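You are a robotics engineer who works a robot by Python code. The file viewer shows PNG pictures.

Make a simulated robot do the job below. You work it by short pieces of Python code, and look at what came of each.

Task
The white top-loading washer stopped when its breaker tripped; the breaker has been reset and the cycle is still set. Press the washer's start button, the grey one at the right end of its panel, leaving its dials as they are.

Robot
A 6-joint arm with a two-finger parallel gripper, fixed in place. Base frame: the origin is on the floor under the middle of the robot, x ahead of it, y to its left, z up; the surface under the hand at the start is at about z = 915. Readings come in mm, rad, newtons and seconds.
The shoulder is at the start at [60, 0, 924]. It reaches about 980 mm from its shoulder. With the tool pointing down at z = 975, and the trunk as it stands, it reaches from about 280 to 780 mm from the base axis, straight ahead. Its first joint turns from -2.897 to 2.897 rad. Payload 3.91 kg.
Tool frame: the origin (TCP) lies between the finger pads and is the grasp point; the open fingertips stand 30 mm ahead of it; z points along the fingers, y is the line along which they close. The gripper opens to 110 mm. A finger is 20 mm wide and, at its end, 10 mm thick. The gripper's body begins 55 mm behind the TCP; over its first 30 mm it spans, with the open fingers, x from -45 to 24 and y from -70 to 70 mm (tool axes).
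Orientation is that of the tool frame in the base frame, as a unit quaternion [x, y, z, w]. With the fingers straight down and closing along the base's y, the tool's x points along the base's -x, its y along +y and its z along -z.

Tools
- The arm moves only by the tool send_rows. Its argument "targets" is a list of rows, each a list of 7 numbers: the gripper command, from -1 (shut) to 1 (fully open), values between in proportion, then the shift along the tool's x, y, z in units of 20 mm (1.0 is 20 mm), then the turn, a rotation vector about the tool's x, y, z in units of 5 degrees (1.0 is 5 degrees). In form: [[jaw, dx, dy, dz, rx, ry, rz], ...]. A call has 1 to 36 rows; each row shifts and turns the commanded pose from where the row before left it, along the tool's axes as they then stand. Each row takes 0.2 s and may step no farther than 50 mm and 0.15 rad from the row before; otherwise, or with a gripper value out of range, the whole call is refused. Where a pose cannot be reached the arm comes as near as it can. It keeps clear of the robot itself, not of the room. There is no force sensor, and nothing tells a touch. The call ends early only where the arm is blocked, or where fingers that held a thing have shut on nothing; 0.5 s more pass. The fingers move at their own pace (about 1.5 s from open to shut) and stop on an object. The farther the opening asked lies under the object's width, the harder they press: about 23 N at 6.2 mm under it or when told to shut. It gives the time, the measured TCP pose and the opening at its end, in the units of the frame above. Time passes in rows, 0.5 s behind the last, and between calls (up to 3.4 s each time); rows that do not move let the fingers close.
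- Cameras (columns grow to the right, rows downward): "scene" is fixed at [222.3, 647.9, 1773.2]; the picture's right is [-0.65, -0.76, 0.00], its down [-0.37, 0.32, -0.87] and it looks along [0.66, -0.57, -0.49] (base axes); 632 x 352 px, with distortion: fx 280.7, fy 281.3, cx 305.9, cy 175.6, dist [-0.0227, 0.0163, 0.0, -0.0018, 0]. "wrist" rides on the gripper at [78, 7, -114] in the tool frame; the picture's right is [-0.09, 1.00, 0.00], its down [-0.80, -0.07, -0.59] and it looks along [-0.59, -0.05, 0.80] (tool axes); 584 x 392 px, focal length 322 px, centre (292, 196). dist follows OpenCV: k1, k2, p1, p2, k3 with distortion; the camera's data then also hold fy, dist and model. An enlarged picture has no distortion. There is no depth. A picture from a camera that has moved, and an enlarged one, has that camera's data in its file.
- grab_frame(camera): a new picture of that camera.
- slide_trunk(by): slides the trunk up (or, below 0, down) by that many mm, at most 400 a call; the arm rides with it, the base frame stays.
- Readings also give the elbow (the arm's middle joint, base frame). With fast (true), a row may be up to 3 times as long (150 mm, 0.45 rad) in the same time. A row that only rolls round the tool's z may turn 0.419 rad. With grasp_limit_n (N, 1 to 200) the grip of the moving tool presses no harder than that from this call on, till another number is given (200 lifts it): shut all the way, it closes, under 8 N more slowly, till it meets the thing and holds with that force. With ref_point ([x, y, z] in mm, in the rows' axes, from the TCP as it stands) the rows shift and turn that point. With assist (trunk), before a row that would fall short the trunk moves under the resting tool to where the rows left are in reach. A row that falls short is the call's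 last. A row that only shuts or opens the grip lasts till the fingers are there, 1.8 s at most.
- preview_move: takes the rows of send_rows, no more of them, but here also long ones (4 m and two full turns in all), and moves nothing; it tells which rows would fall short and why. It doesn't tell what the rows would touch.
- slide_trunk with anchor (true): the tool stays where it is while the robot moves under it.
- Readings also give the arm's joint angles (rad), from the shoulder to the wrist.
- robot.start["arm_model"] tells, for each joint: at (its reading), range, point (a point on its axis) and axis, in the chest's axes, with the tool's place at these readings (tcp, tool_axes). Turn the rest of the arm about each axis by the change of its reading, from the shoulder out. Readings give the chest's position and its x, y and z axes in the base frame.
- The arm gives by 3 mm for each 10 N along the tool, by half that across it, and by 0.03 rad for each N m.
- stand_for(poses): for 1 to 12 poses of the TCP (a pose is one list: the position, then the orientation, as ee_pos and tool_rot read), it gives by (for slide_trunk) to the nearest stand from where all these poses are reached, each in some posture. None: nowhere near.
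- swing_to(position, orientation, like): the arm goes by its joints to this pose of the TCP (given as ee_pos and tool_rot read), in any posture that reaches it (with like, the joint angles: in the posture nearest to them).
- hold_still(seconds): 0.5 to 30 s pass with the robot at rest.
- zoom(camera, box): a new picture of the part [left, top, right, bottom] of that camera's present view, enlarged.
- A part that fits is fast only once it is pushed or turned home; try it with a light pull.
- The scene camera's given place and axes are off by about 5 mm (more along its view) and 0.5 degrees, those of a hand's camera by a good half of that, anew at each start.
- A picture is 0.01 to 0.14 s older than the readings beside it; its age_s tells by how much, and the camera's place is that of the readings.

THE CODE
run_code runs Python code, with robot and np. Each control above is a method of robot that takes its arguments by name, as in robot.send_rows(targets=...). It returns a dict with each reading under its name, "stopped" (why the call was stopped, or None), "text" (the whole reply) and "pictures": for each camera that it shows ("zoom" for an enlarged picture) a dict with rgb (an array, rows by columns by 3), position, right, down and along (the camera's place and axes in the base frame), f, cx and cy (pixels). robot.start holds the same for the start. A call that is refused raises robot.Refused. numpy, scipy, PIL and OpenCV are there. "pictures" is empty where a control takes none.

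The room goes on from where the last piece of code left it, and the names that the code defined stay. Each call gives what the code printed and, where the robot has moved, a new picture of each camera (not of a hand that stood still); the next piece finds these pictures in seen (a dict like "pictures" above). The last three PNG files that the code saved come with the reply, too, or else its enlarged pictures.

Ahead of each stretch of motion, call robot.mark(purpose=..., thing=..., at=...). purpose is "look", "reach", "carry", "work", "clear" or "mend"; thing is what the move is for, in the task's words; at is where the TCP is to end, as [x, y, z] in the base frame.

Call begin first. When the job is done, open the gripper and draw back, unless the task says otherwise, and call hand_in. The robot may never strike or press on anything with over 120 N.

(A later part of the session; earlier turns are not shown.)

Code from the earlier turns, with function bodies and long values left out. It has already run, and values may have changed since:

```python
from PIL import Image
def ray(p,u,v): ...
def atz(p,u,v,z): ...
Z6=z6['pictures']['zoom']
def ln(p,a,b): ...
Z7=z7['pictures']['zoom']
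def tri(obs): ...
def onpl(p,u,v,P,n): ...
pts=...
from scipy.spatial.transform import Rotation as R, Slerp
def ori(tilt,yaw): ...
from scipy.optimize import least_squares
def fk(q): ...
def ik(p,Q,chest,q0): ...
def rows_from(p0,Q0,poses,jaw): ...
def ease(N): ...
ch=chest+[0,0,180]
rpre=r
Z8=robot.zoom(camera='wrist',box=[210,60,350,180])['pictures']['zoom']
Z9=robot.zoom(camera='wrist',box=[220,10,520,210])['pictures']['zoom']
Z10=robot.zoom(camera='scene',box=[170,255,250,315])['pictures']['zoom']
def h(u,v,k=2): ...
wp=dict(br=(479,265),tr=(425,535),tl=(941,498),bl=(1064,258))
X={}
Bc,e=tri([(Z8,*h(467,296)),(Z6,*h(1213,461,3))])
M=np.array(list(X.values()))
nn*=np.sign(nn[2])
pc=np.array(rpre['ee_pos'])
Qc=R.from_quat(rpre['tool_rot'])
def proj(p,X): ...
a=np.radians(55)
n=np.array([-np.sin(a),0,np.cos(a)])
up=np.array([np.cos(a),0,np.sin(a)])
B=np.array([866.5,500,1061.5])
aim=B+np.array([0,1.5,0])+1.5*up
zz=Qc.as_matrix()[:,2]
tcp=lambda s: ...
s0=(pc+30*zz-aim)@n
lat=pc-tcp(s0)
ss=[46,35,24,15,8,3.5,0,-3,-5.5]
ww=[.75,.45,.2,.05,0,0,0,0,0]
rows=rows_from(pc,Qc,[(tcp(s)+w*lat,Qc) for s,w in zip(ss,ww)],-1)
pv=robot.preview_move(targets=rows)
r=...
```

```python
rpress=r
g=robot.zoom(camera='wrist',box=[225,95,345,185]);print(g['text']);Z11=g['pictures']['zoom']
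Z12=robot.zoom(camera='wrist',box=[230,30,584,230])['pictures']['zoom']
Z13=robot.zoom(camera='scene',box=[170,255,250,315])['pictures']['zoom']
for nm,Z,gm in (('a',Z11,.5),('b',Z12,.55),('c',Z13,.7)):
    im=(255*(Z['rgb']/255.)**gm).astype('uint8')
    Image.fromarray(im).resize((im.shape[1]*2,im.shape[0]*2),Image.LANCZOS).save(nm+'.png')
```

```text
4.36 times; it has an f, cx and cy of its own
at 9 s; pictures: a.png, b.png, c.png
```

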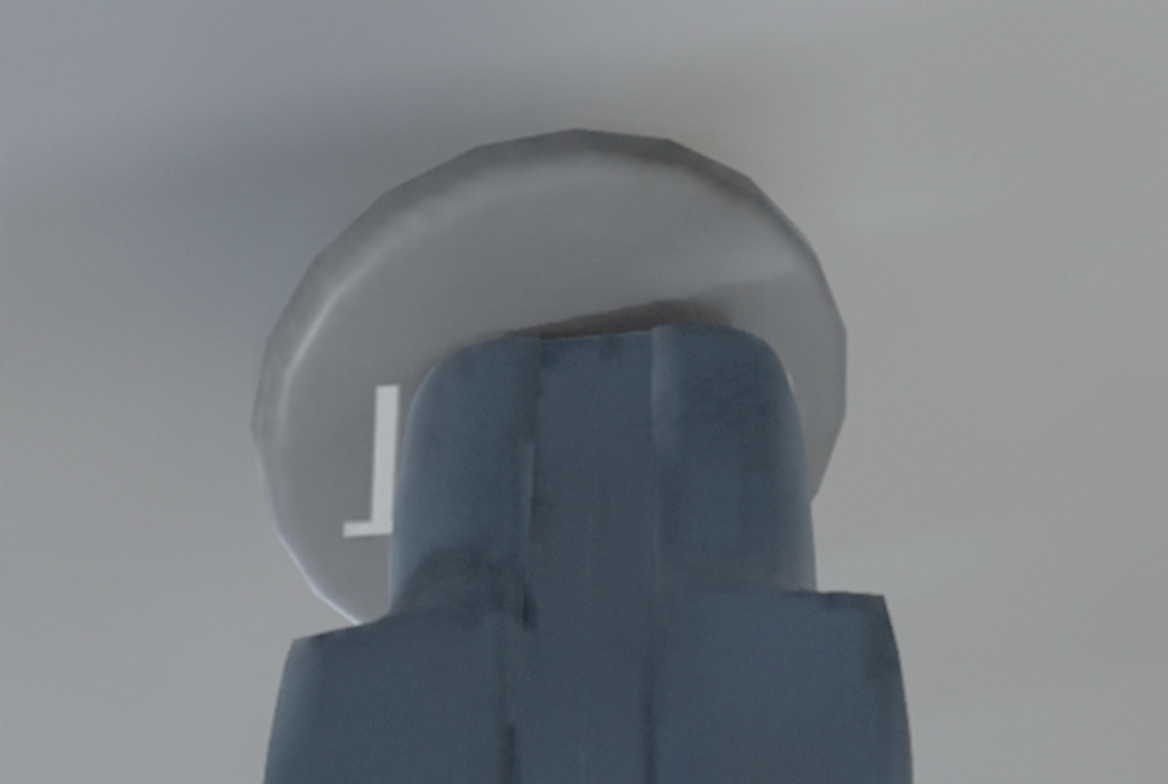

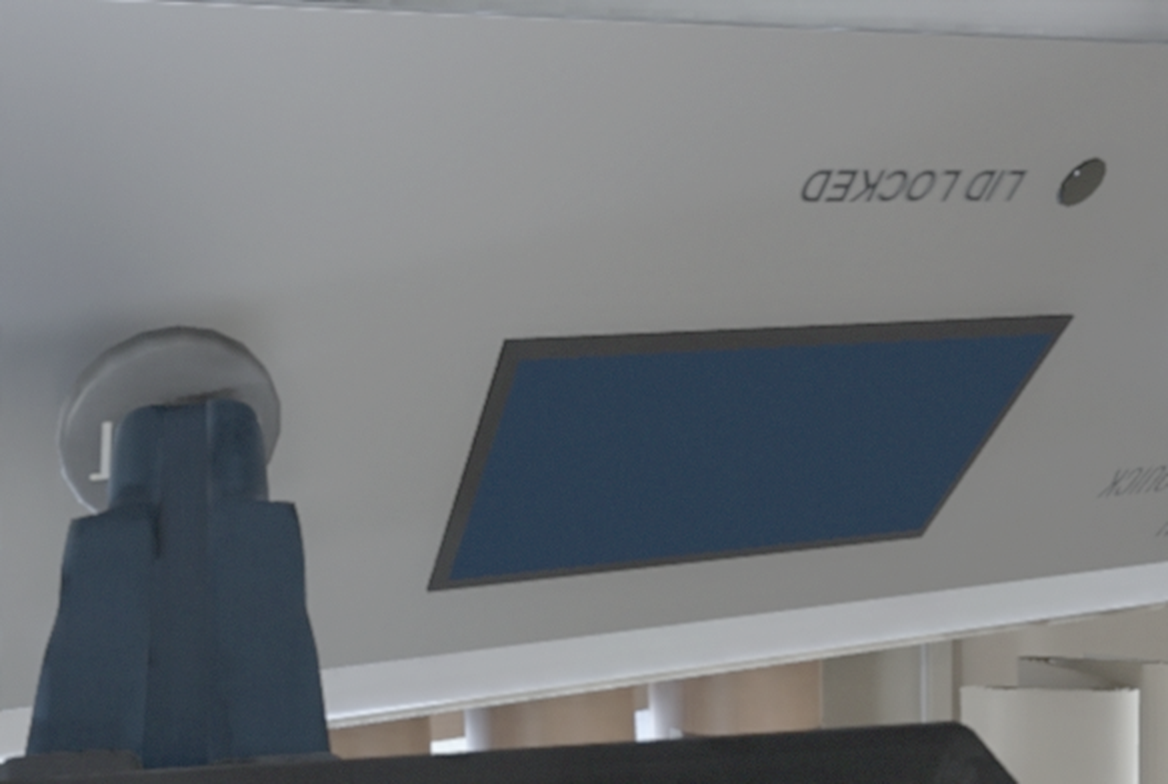

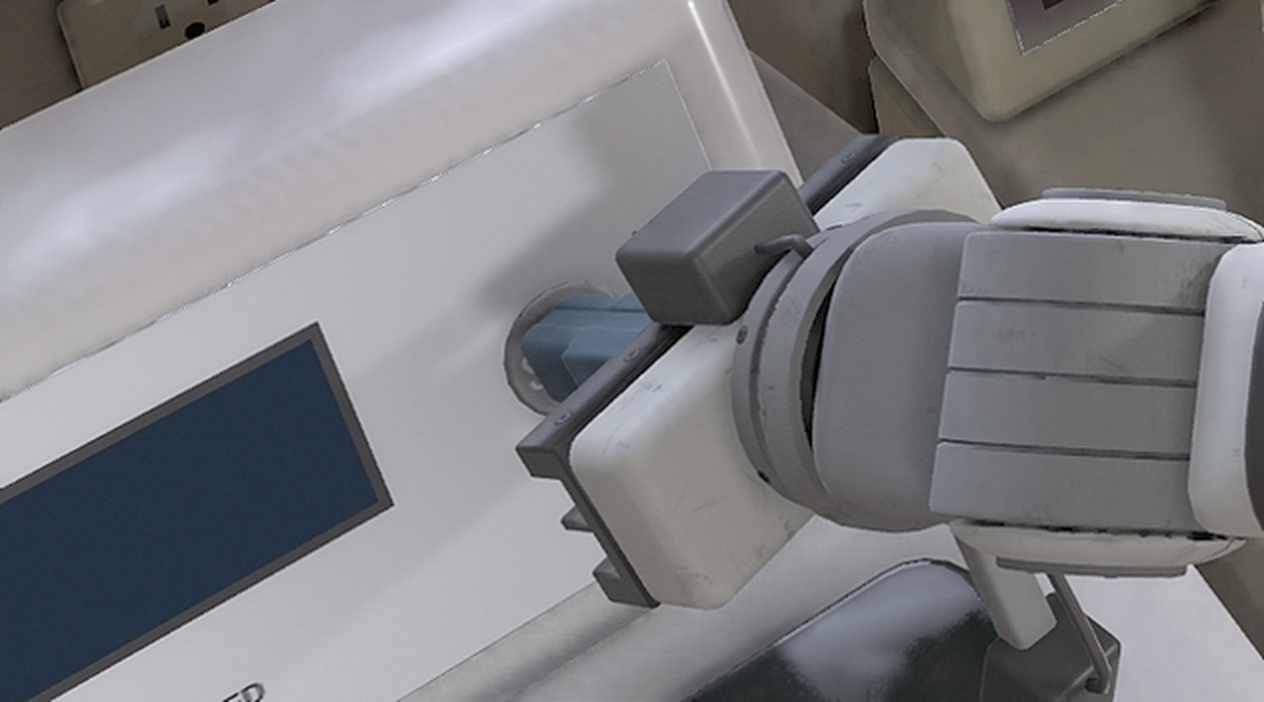

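```python
wp2=dict(br=(504,340),tr=(427,591),tl=(922,536),bl=(1074,315))
XX={}
for k in wp2:
    XX[k],e=tri([(Z9,*h(*wp[k])),(Z12,*h(*wp2[k]))]);print(k,XX[k].round(1),np.round(e,2),round((XX[k]-B)@n,1))
def uv(X): return np.array([(X-B)[1],(X-B)@up])
for off in (-7,-5,-3):
    Pp=B+off*n;print('panel at',off)
    for nm,Z,rim,T,Zd,dd in (('before',Z8,[(403,86),(461,78),(517,86),(567,113),(638,219),(643,276),(269,262),(301,158)],[(328,350),(344,249)],Z9,wp),('now',Z11,[(476,147),(577,128),(672,140),(751,178),(846,332),(847,414),(251,424),(310,261)],[(343,537),(377,386)],Z12,wp2)):
        Rr=np.array([uv(onpl(Z,*h(*x),Pp,n)) for x in rim])
        s=least_squares(lambda c:np.linalg.norm(Rr-c[:2],axis=1)-c[2],[0,0,17]);c=s.x
        print(nm,'circle',c.round(2),s.fun.round(2),'display br',uv(onpl(Zd,*h(*dd['br']),Pp,n)).round(2)-c[:2])
        for t in T:
            d=ray(Z,*h(*t));sl_=np.array([d[1],d@up])/(d@-n)
            print('    T on panel',(uv(onpl(Z,*h(*t),Pp,n))-c[:2]).round(2),'slope',sl_.round(3))
```

```text
br [ 845.8  543.8 1051.1] [0.05 0.05] 11.0
tr [ 876.6  544.9 1090. ] [0.01 0.01] 8.1
tl [ 877.1  657.5 1089.8] [0.23 0.23] 7.6
bl [ 846.7  656.2 1050.7] [0.3 0.3] 10.0
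panel at -7
before circle [-1.45  1.3  18.66] [ 0.19  0.03 -0.03 -0.31 -0.14  0.29 -0.28  0.26] display br [ 54.10815909 -15.0068365 ]
    T on panel [-12.81   7.88] slope [0.143 0.495]
    T on panel [-11.16  -2.5 ] slope [0.152 0.441]
now circle [-0.08  3.05 18.87] [ 0.06  0.04 -0.05 -0.13 -0.12  0.19 -0.18  0.18] display br [ 56.1802976  -14.18864221]
    T on panel [-13.    7.5] slope [0.202 0.666]
    T on panel [-11.17  -2.97] slope [0.215 0.593]
panel at -5
before circle [-1.87  0.39 18.46] [ 0.19  0.03 -0.03 -0.31 -0.13  0.29 -0.28  0.25] display br [ 53.54744991 -14.84931195]
    T on panel [-12.68   7.8 ] slope [0.143 0.495]
    T on panel [-11.05  -2.47] slope [0.152 0.441]
now circle [-0.67  1.82 18.61] [ 0.06  0.04 -0.05 -0.13 -0.12  0.19 -0.17  0.18] display br [ 55.39541678 -13.99191982]
    T on panel [-12.82   7.4 ] slope [0.202 0.666]
    T on panel [-11.01  -2.93] slope [0.215 0.593]
panel at -3
before circle [-2.29 -0.52 18.27] [ 0.18  0.03 -0.03 -0.31 -0.13  0.28 -0.28  0.25] display br [ 52.98674062 -14.69178713]
    T on panel [-12.54   7.72] slope [0.143 0.495]
    T on panel [-10.93  -2.44] slope [0.152 0.441]
now circle [-1.25  0.6  18.35] [ 0.06  0.04 -0.05 -0.13 -0.11  0.19 -0.17  0.18] display br [ 54.62053589 -13.79519734]
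    T on panel [-12.64   7.29] slope [0.202 0.666]
    T on panel [-10.86  -2.89] slope [0.215 0.593]
at 9 s; pictures: none, as the robot has not moved
```

```python
rows=rows_from(tcp(-5.5),Qc,[(tcp(s),Qc) for s in (-7.5,-9)],-1)
pv=robot.preview_move(targets=rows);print(pv['text'])
robot.mark(purpose='work',thing="the washer's start button",at=[float(x) for x in tcp(-9)])
r=robot.send_rows(targets=rows);print(r['text'])
pm=np.array(r['ee_pos']);Qm=R.from_quat(r['tool_rot']);tip=pm+Qm.apply([0,0,30])
print('tip n,up,y',(tip-B)@n,(tip-B)@up,(tip-B)[1])
Z14=robot.zoom(camera='wrist',box=[225,95,345,185])['pictures']['zoom']
Z15=robot.zoom(camera='scene',box=[125,250,245,330])['pictures']['zoom']
for nm,Z,gm in (('a',Z14,.5),('c',Z15,.8)):
    im=(255*(Z['rgb']/255.)**gm).astype('uint8')
    Image.fromarray(im).resize((im.shape[1]*2,im.shape[0]*2),Image.LANCZOS).save(nm+'.png')
```

```text
every row is in reach
time_s: 9.8
ee_pos: [840.5, 494.0, 1079.8]
tool_rot: [-0.135, 0.856, 0.081, 0.492]
grip_width: 0.0
joint angles: [-0.62, 1.183, 0.0, 0.602, -0.67, 0.422, 0.787]
elbow: [372.3, 221.9, 1219.8]
joints allow a turn about the tool's z of: [2.094, -3.665]
trunk travel left (down, up): [-529.0, 81.0]
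chest position: [-1.9, 0.3, 1106.5]
chest axes: [[1.0, 0.0001, 0.0019], [-0.0001, 1.0, 0.0], [-0.0019, 0.0, 1.0]]
tip n,up,y 2.9768230280186883 1.8509907524140718 2.148733575700362
at 10 s; pictures: scene, wrist, a.png, c.png
```

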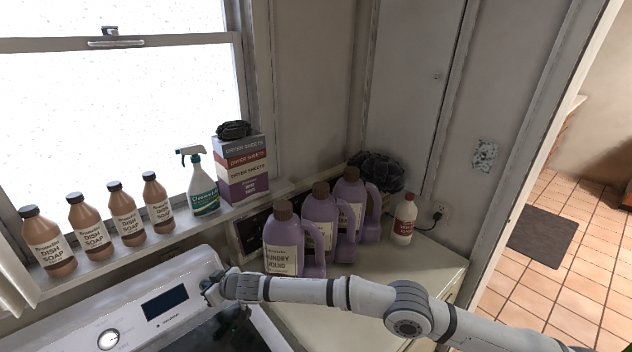

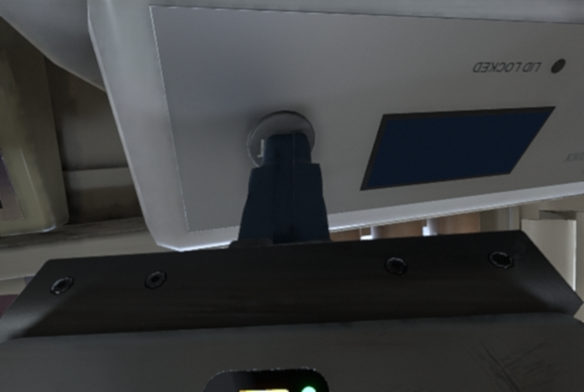

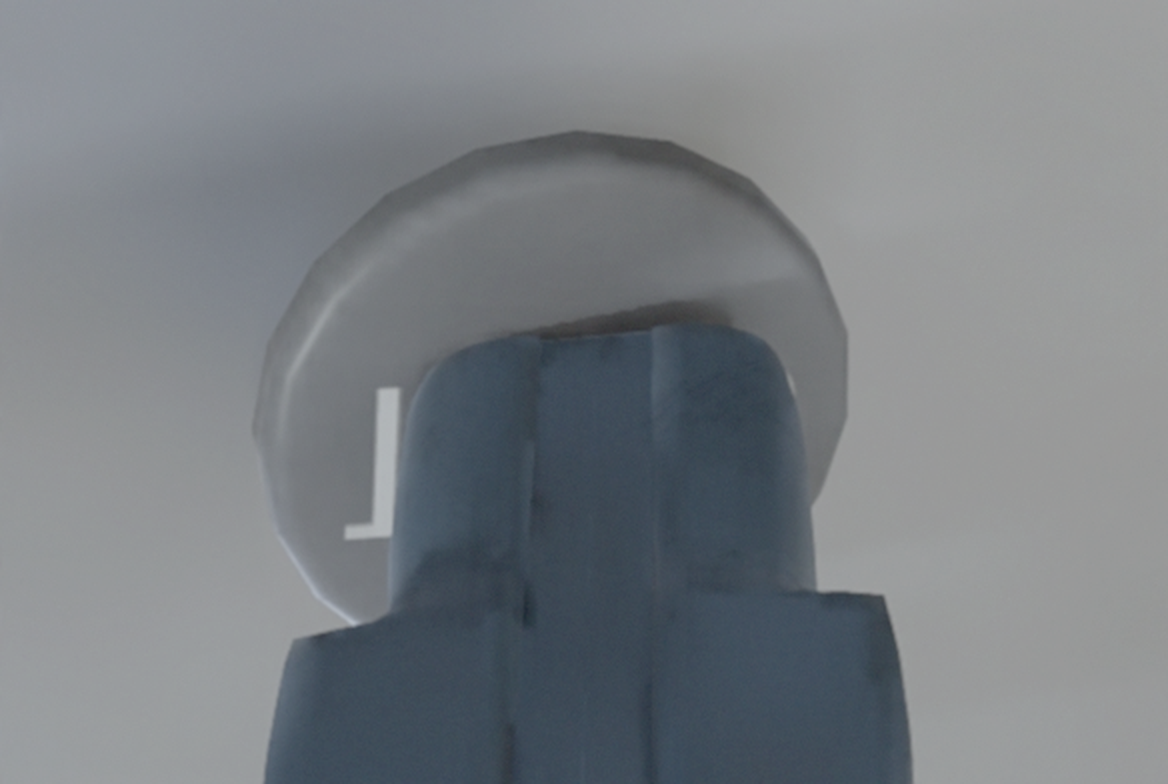

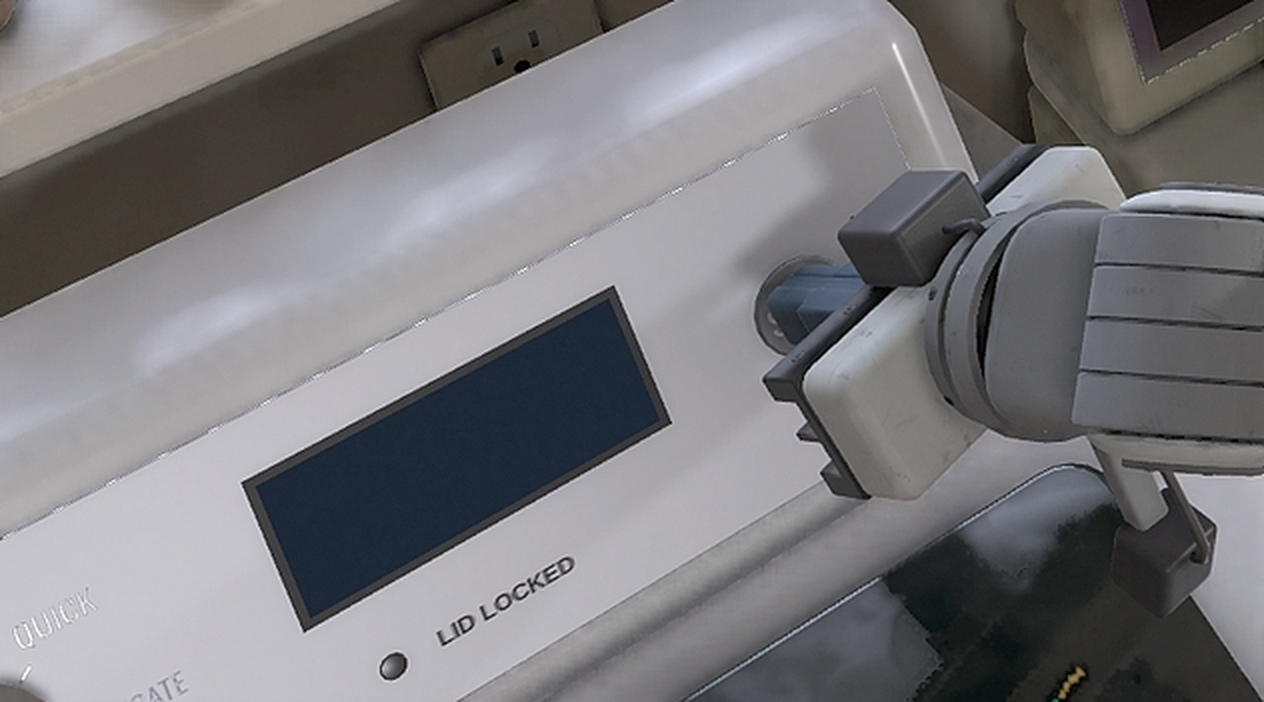

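```python
ss=[0,13,29,47,65,82,96,107,114,118]
jaw=[-1,-1,-1,1,1,1,1,1,1,1]
rows=rows_from(tcp(-9),Qc,[(tcp(s),Qc) for s in ss],jaw)
q=np.array(r['joint angles'])
for s in (50,118):
    q,e=ik(tcp(s),Qc,ch,q);print(s,q.round(2))
pv=robot.preview_move(targets=rows);print(pv['text'])
if 'every row is in reach' in pv['text']:
    robot.mark(purpose='clear',thing="the washer's start button",at=[float(x) for x in tcp(118)])
    r=robot.send_rows(targets=rows);print(r['text'])
    robot.zoom(camera='scene',box=[60,220,300,352]);Z16=robot.zoom(camera='wrist',box=[180,0,500,160])['pictures']['zoom']
```

```text
50 [-0.65  1.01  0.    0.87 -0.9   0.37  1.04]
118 [-0.7   0.83  0.    1.11 -1.08  0.38  1.25]
every row is in reach
time_s: 12.2
ee_pos: [744.0, 493.6, 1146.3]
tool_rot: [-0.137, 0.854, 0.079, 0.495]
grip_width: 109.7
joint angles: [-0.705, 0.817, 0.0, 1.14, -1.121, 0.372, 1.292]
elbow: [303.0, 205.9, 1353.6]
joints allow a turn about the tool's z of: [1.745, -4.189]
trunk travel left (down, up): [-529.0, 81.0]
chest position: [1.2, 0.9, 1106.6]
chest axes: [[1.0, 0.0, -0.0011], [0.0, 1.0, -0.0005], [0.0011, 0.0005, 1.0]]
at 12 s; pictures: scene, wrist, 066_zoom.png, 067_zoom.png
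```

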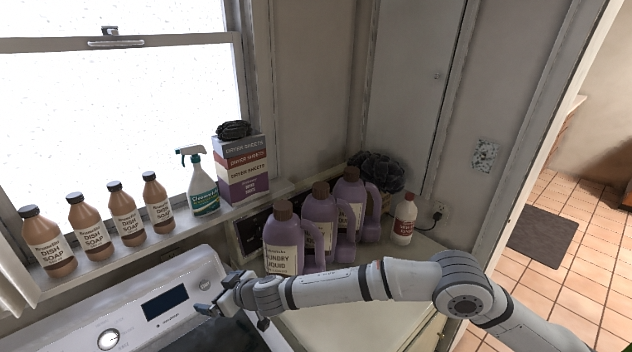

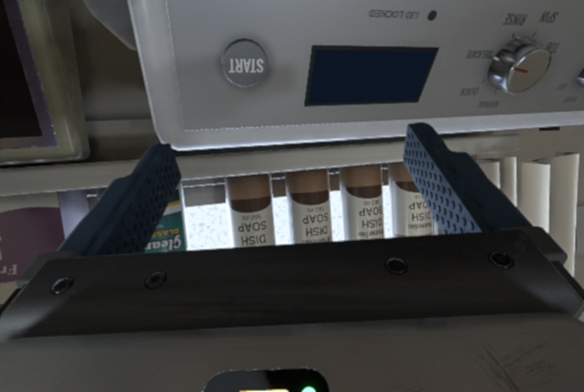

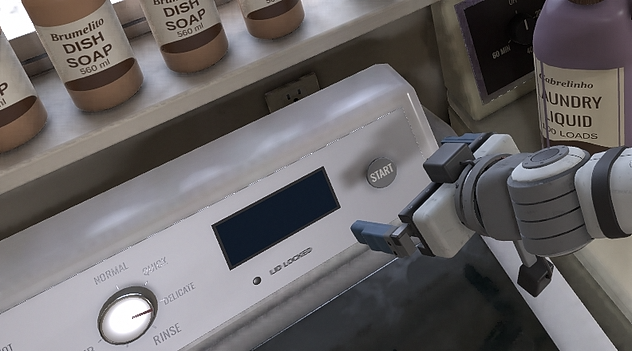

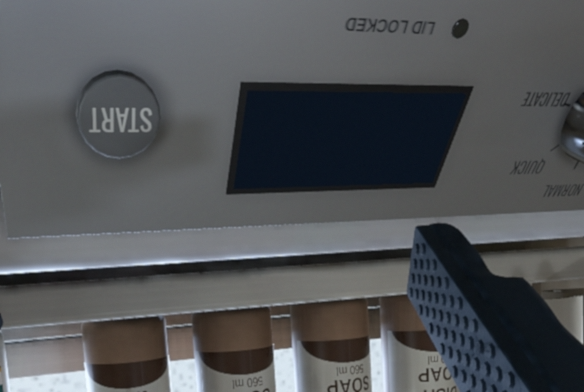

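```python
r=robot.hold_still(seconds=3)
Z17=robot.zoom(camera='wrist',box=[198,30,296,96])['pictures']['zoom']
Z18=robot.zoom(camera='wrist',box=[290,0,584,140])['pictures']['zoom']
Z19=robot.zoom(camera='scene',box=[125,250,245,330])['pictures']['zoom']
for nm,Z,gm in (('a',Z17,.7),('b',Z18,.7),('c',Z19,1)):
    im=(255*(Z['rgb']/255.)**gm).astype('uint8')
    Image.fromarray(im).resize((im.shape[1]*2,im.shape[0]*2),Image.LANCZOS).save(nm+'.png')
for Z in (Z6,Z19): print(Z['rgb'][215:235,210:250].mean((0,1)),Z['rgb'][330:336,193:200].mean((0,1)))
```

```text
[16.62    25.65625 38.61875] [90.11904762 88.21428571 90.5952381 ]
[16.72625 25.755   38.69125] [92.0952381  90.73809524 92.73809524]
at 15 s; pictures: scene, wrist, a.png, b.png, c.png
```

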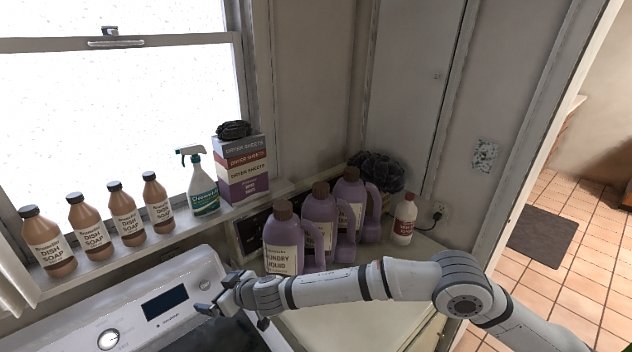

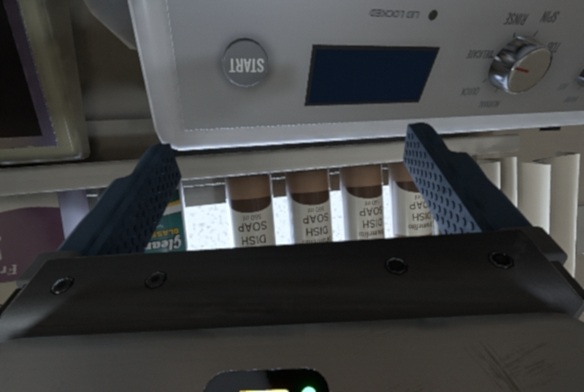

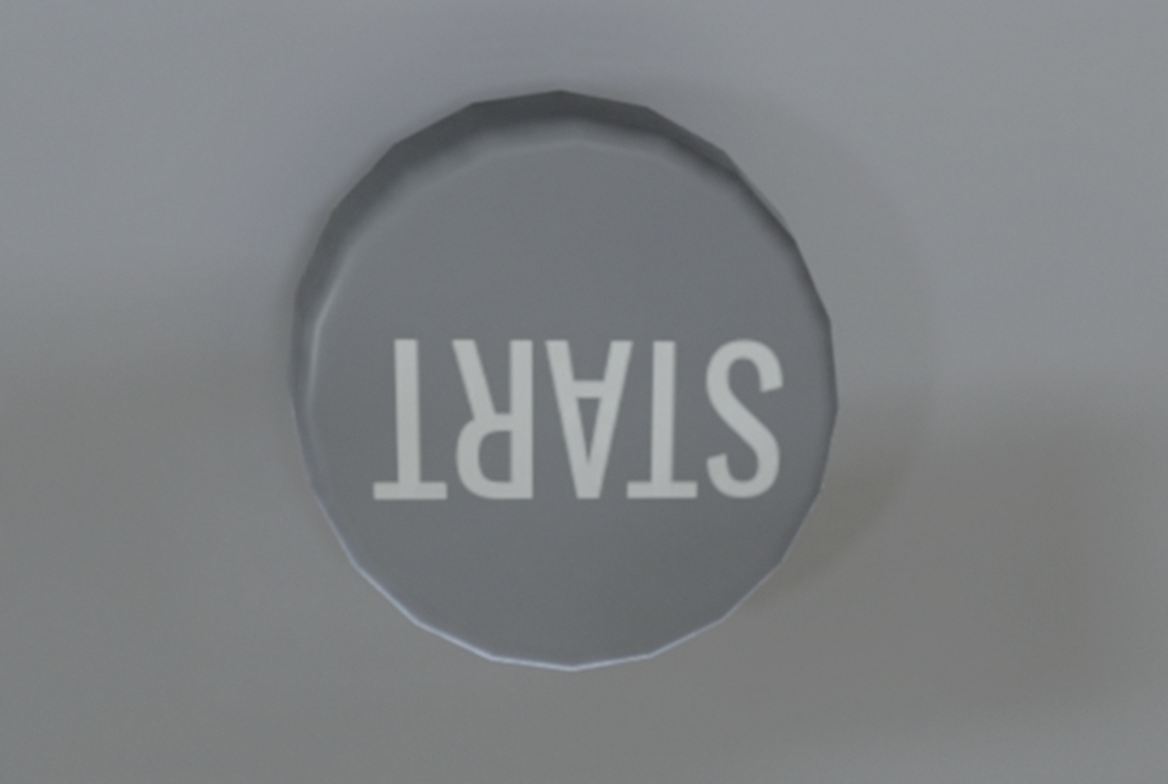

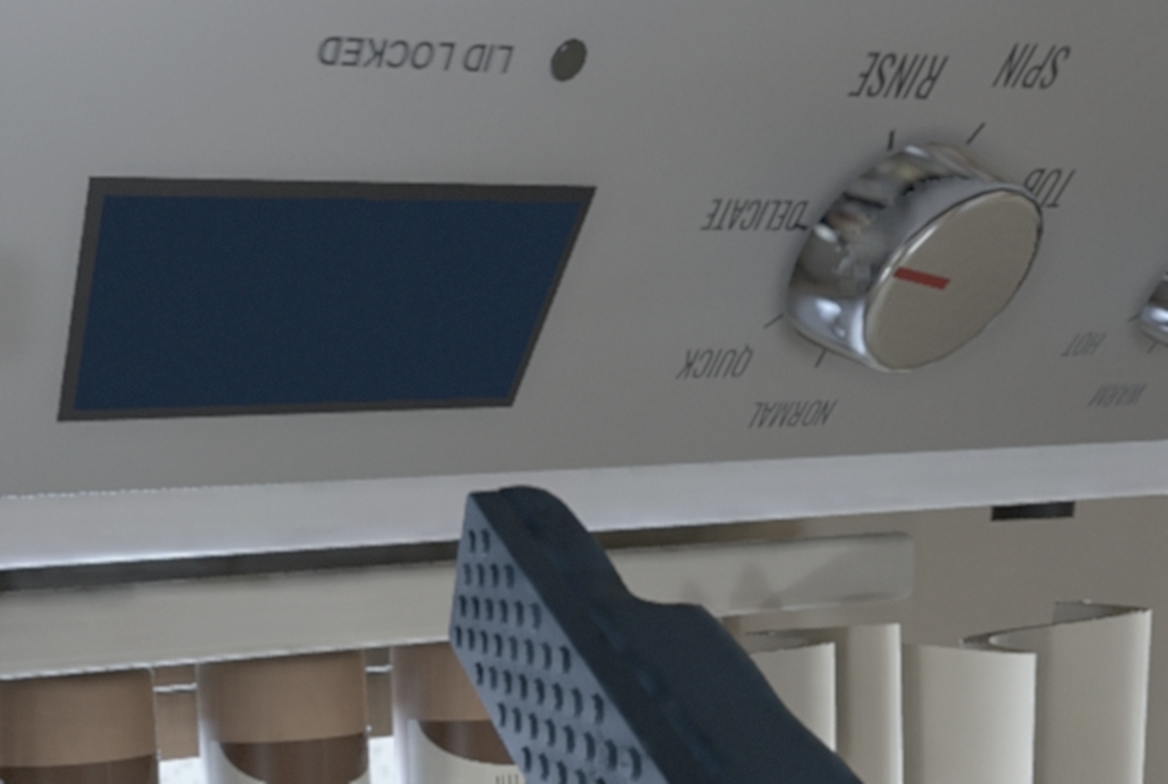

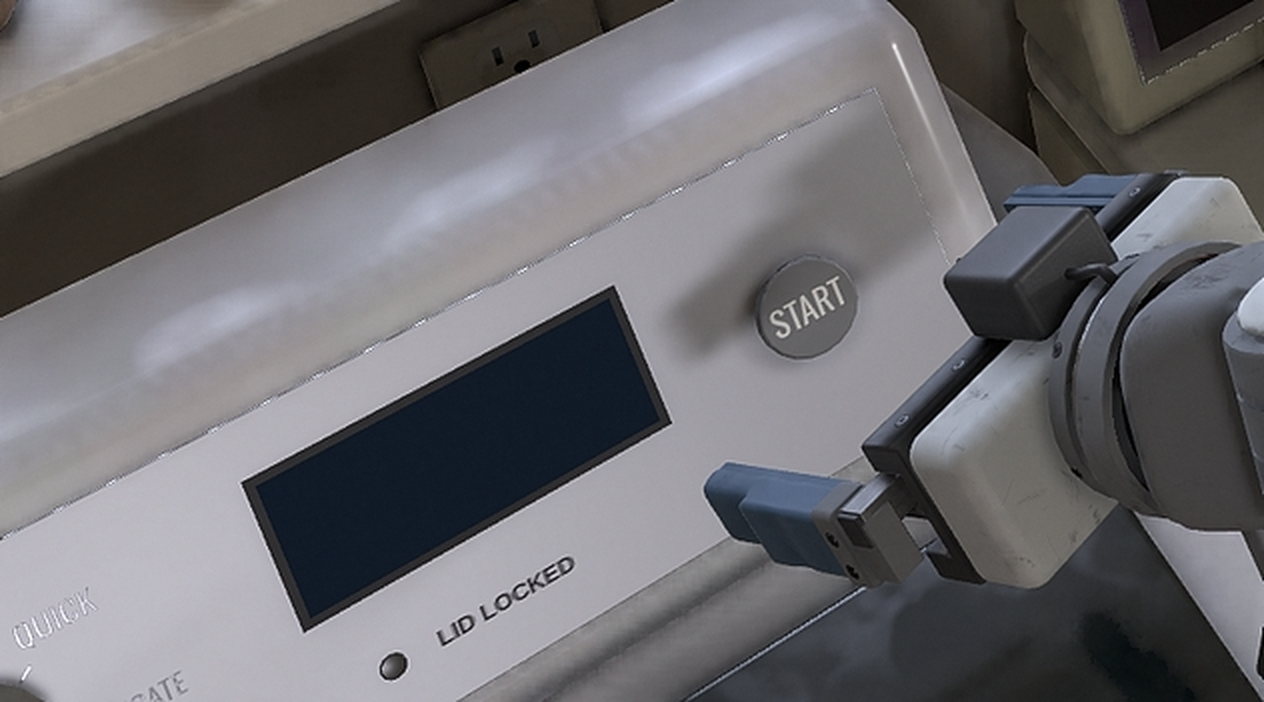

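```python
Pp=B-5*n
for nm,Z,rim,T in (('before',Z8,[(403,86),(461,78),(517,86),(567,113),(638,219),(643,276),(269,262),(301,158)],[(328,350),(344,249)]),
 ('pressed',Z14,[(477,149),(578,131),(672,142),(753,181),(848,334),(848,416),(252,426),(311,263)],[(344,540),(378,388)]),
 ('after',Z17,[(472,103),(560,90),(648,106),(725,150),(831,320),(289,393),(295,301),(330,216),(391,148)],[(373,500),(393,339)])):
    Rr=np.array([uv(onpl(Z,*h(*x),Pp,n)) for x in rim])
    s=least_squares(lambda c:np.linalg.norm(Rr-c[:2],axis=1)-c[2],[0,0,17]);c=s.x
    Tm=np.mean([uv(onpl(Z,*h(*t),Pp,n)) for t in T],0);d=ray(Z,*h(*np.mean(T,0)));slope=(d@up)/(d@-n)
    k=18.5/c[2]
    print(nm,'r',c[2].round(2),'slope',round(slope,3),'height',round((Tm-c[:2])[1]*k/slope,2),round(((Tm-Rr[1])[1]*k-18.5)/slope,2))
```

```text
before r 18.46 slope 0.467 height 5.71 5.78
pressed r 18.4 slope 0.627 height 3.46 3.46
after r 17.83 slope 0.34 height 7.0 6.93
at 15 s; pictures: none, as the robot has not moved
```

Request:
hand_in()

```text
Handed in.
```

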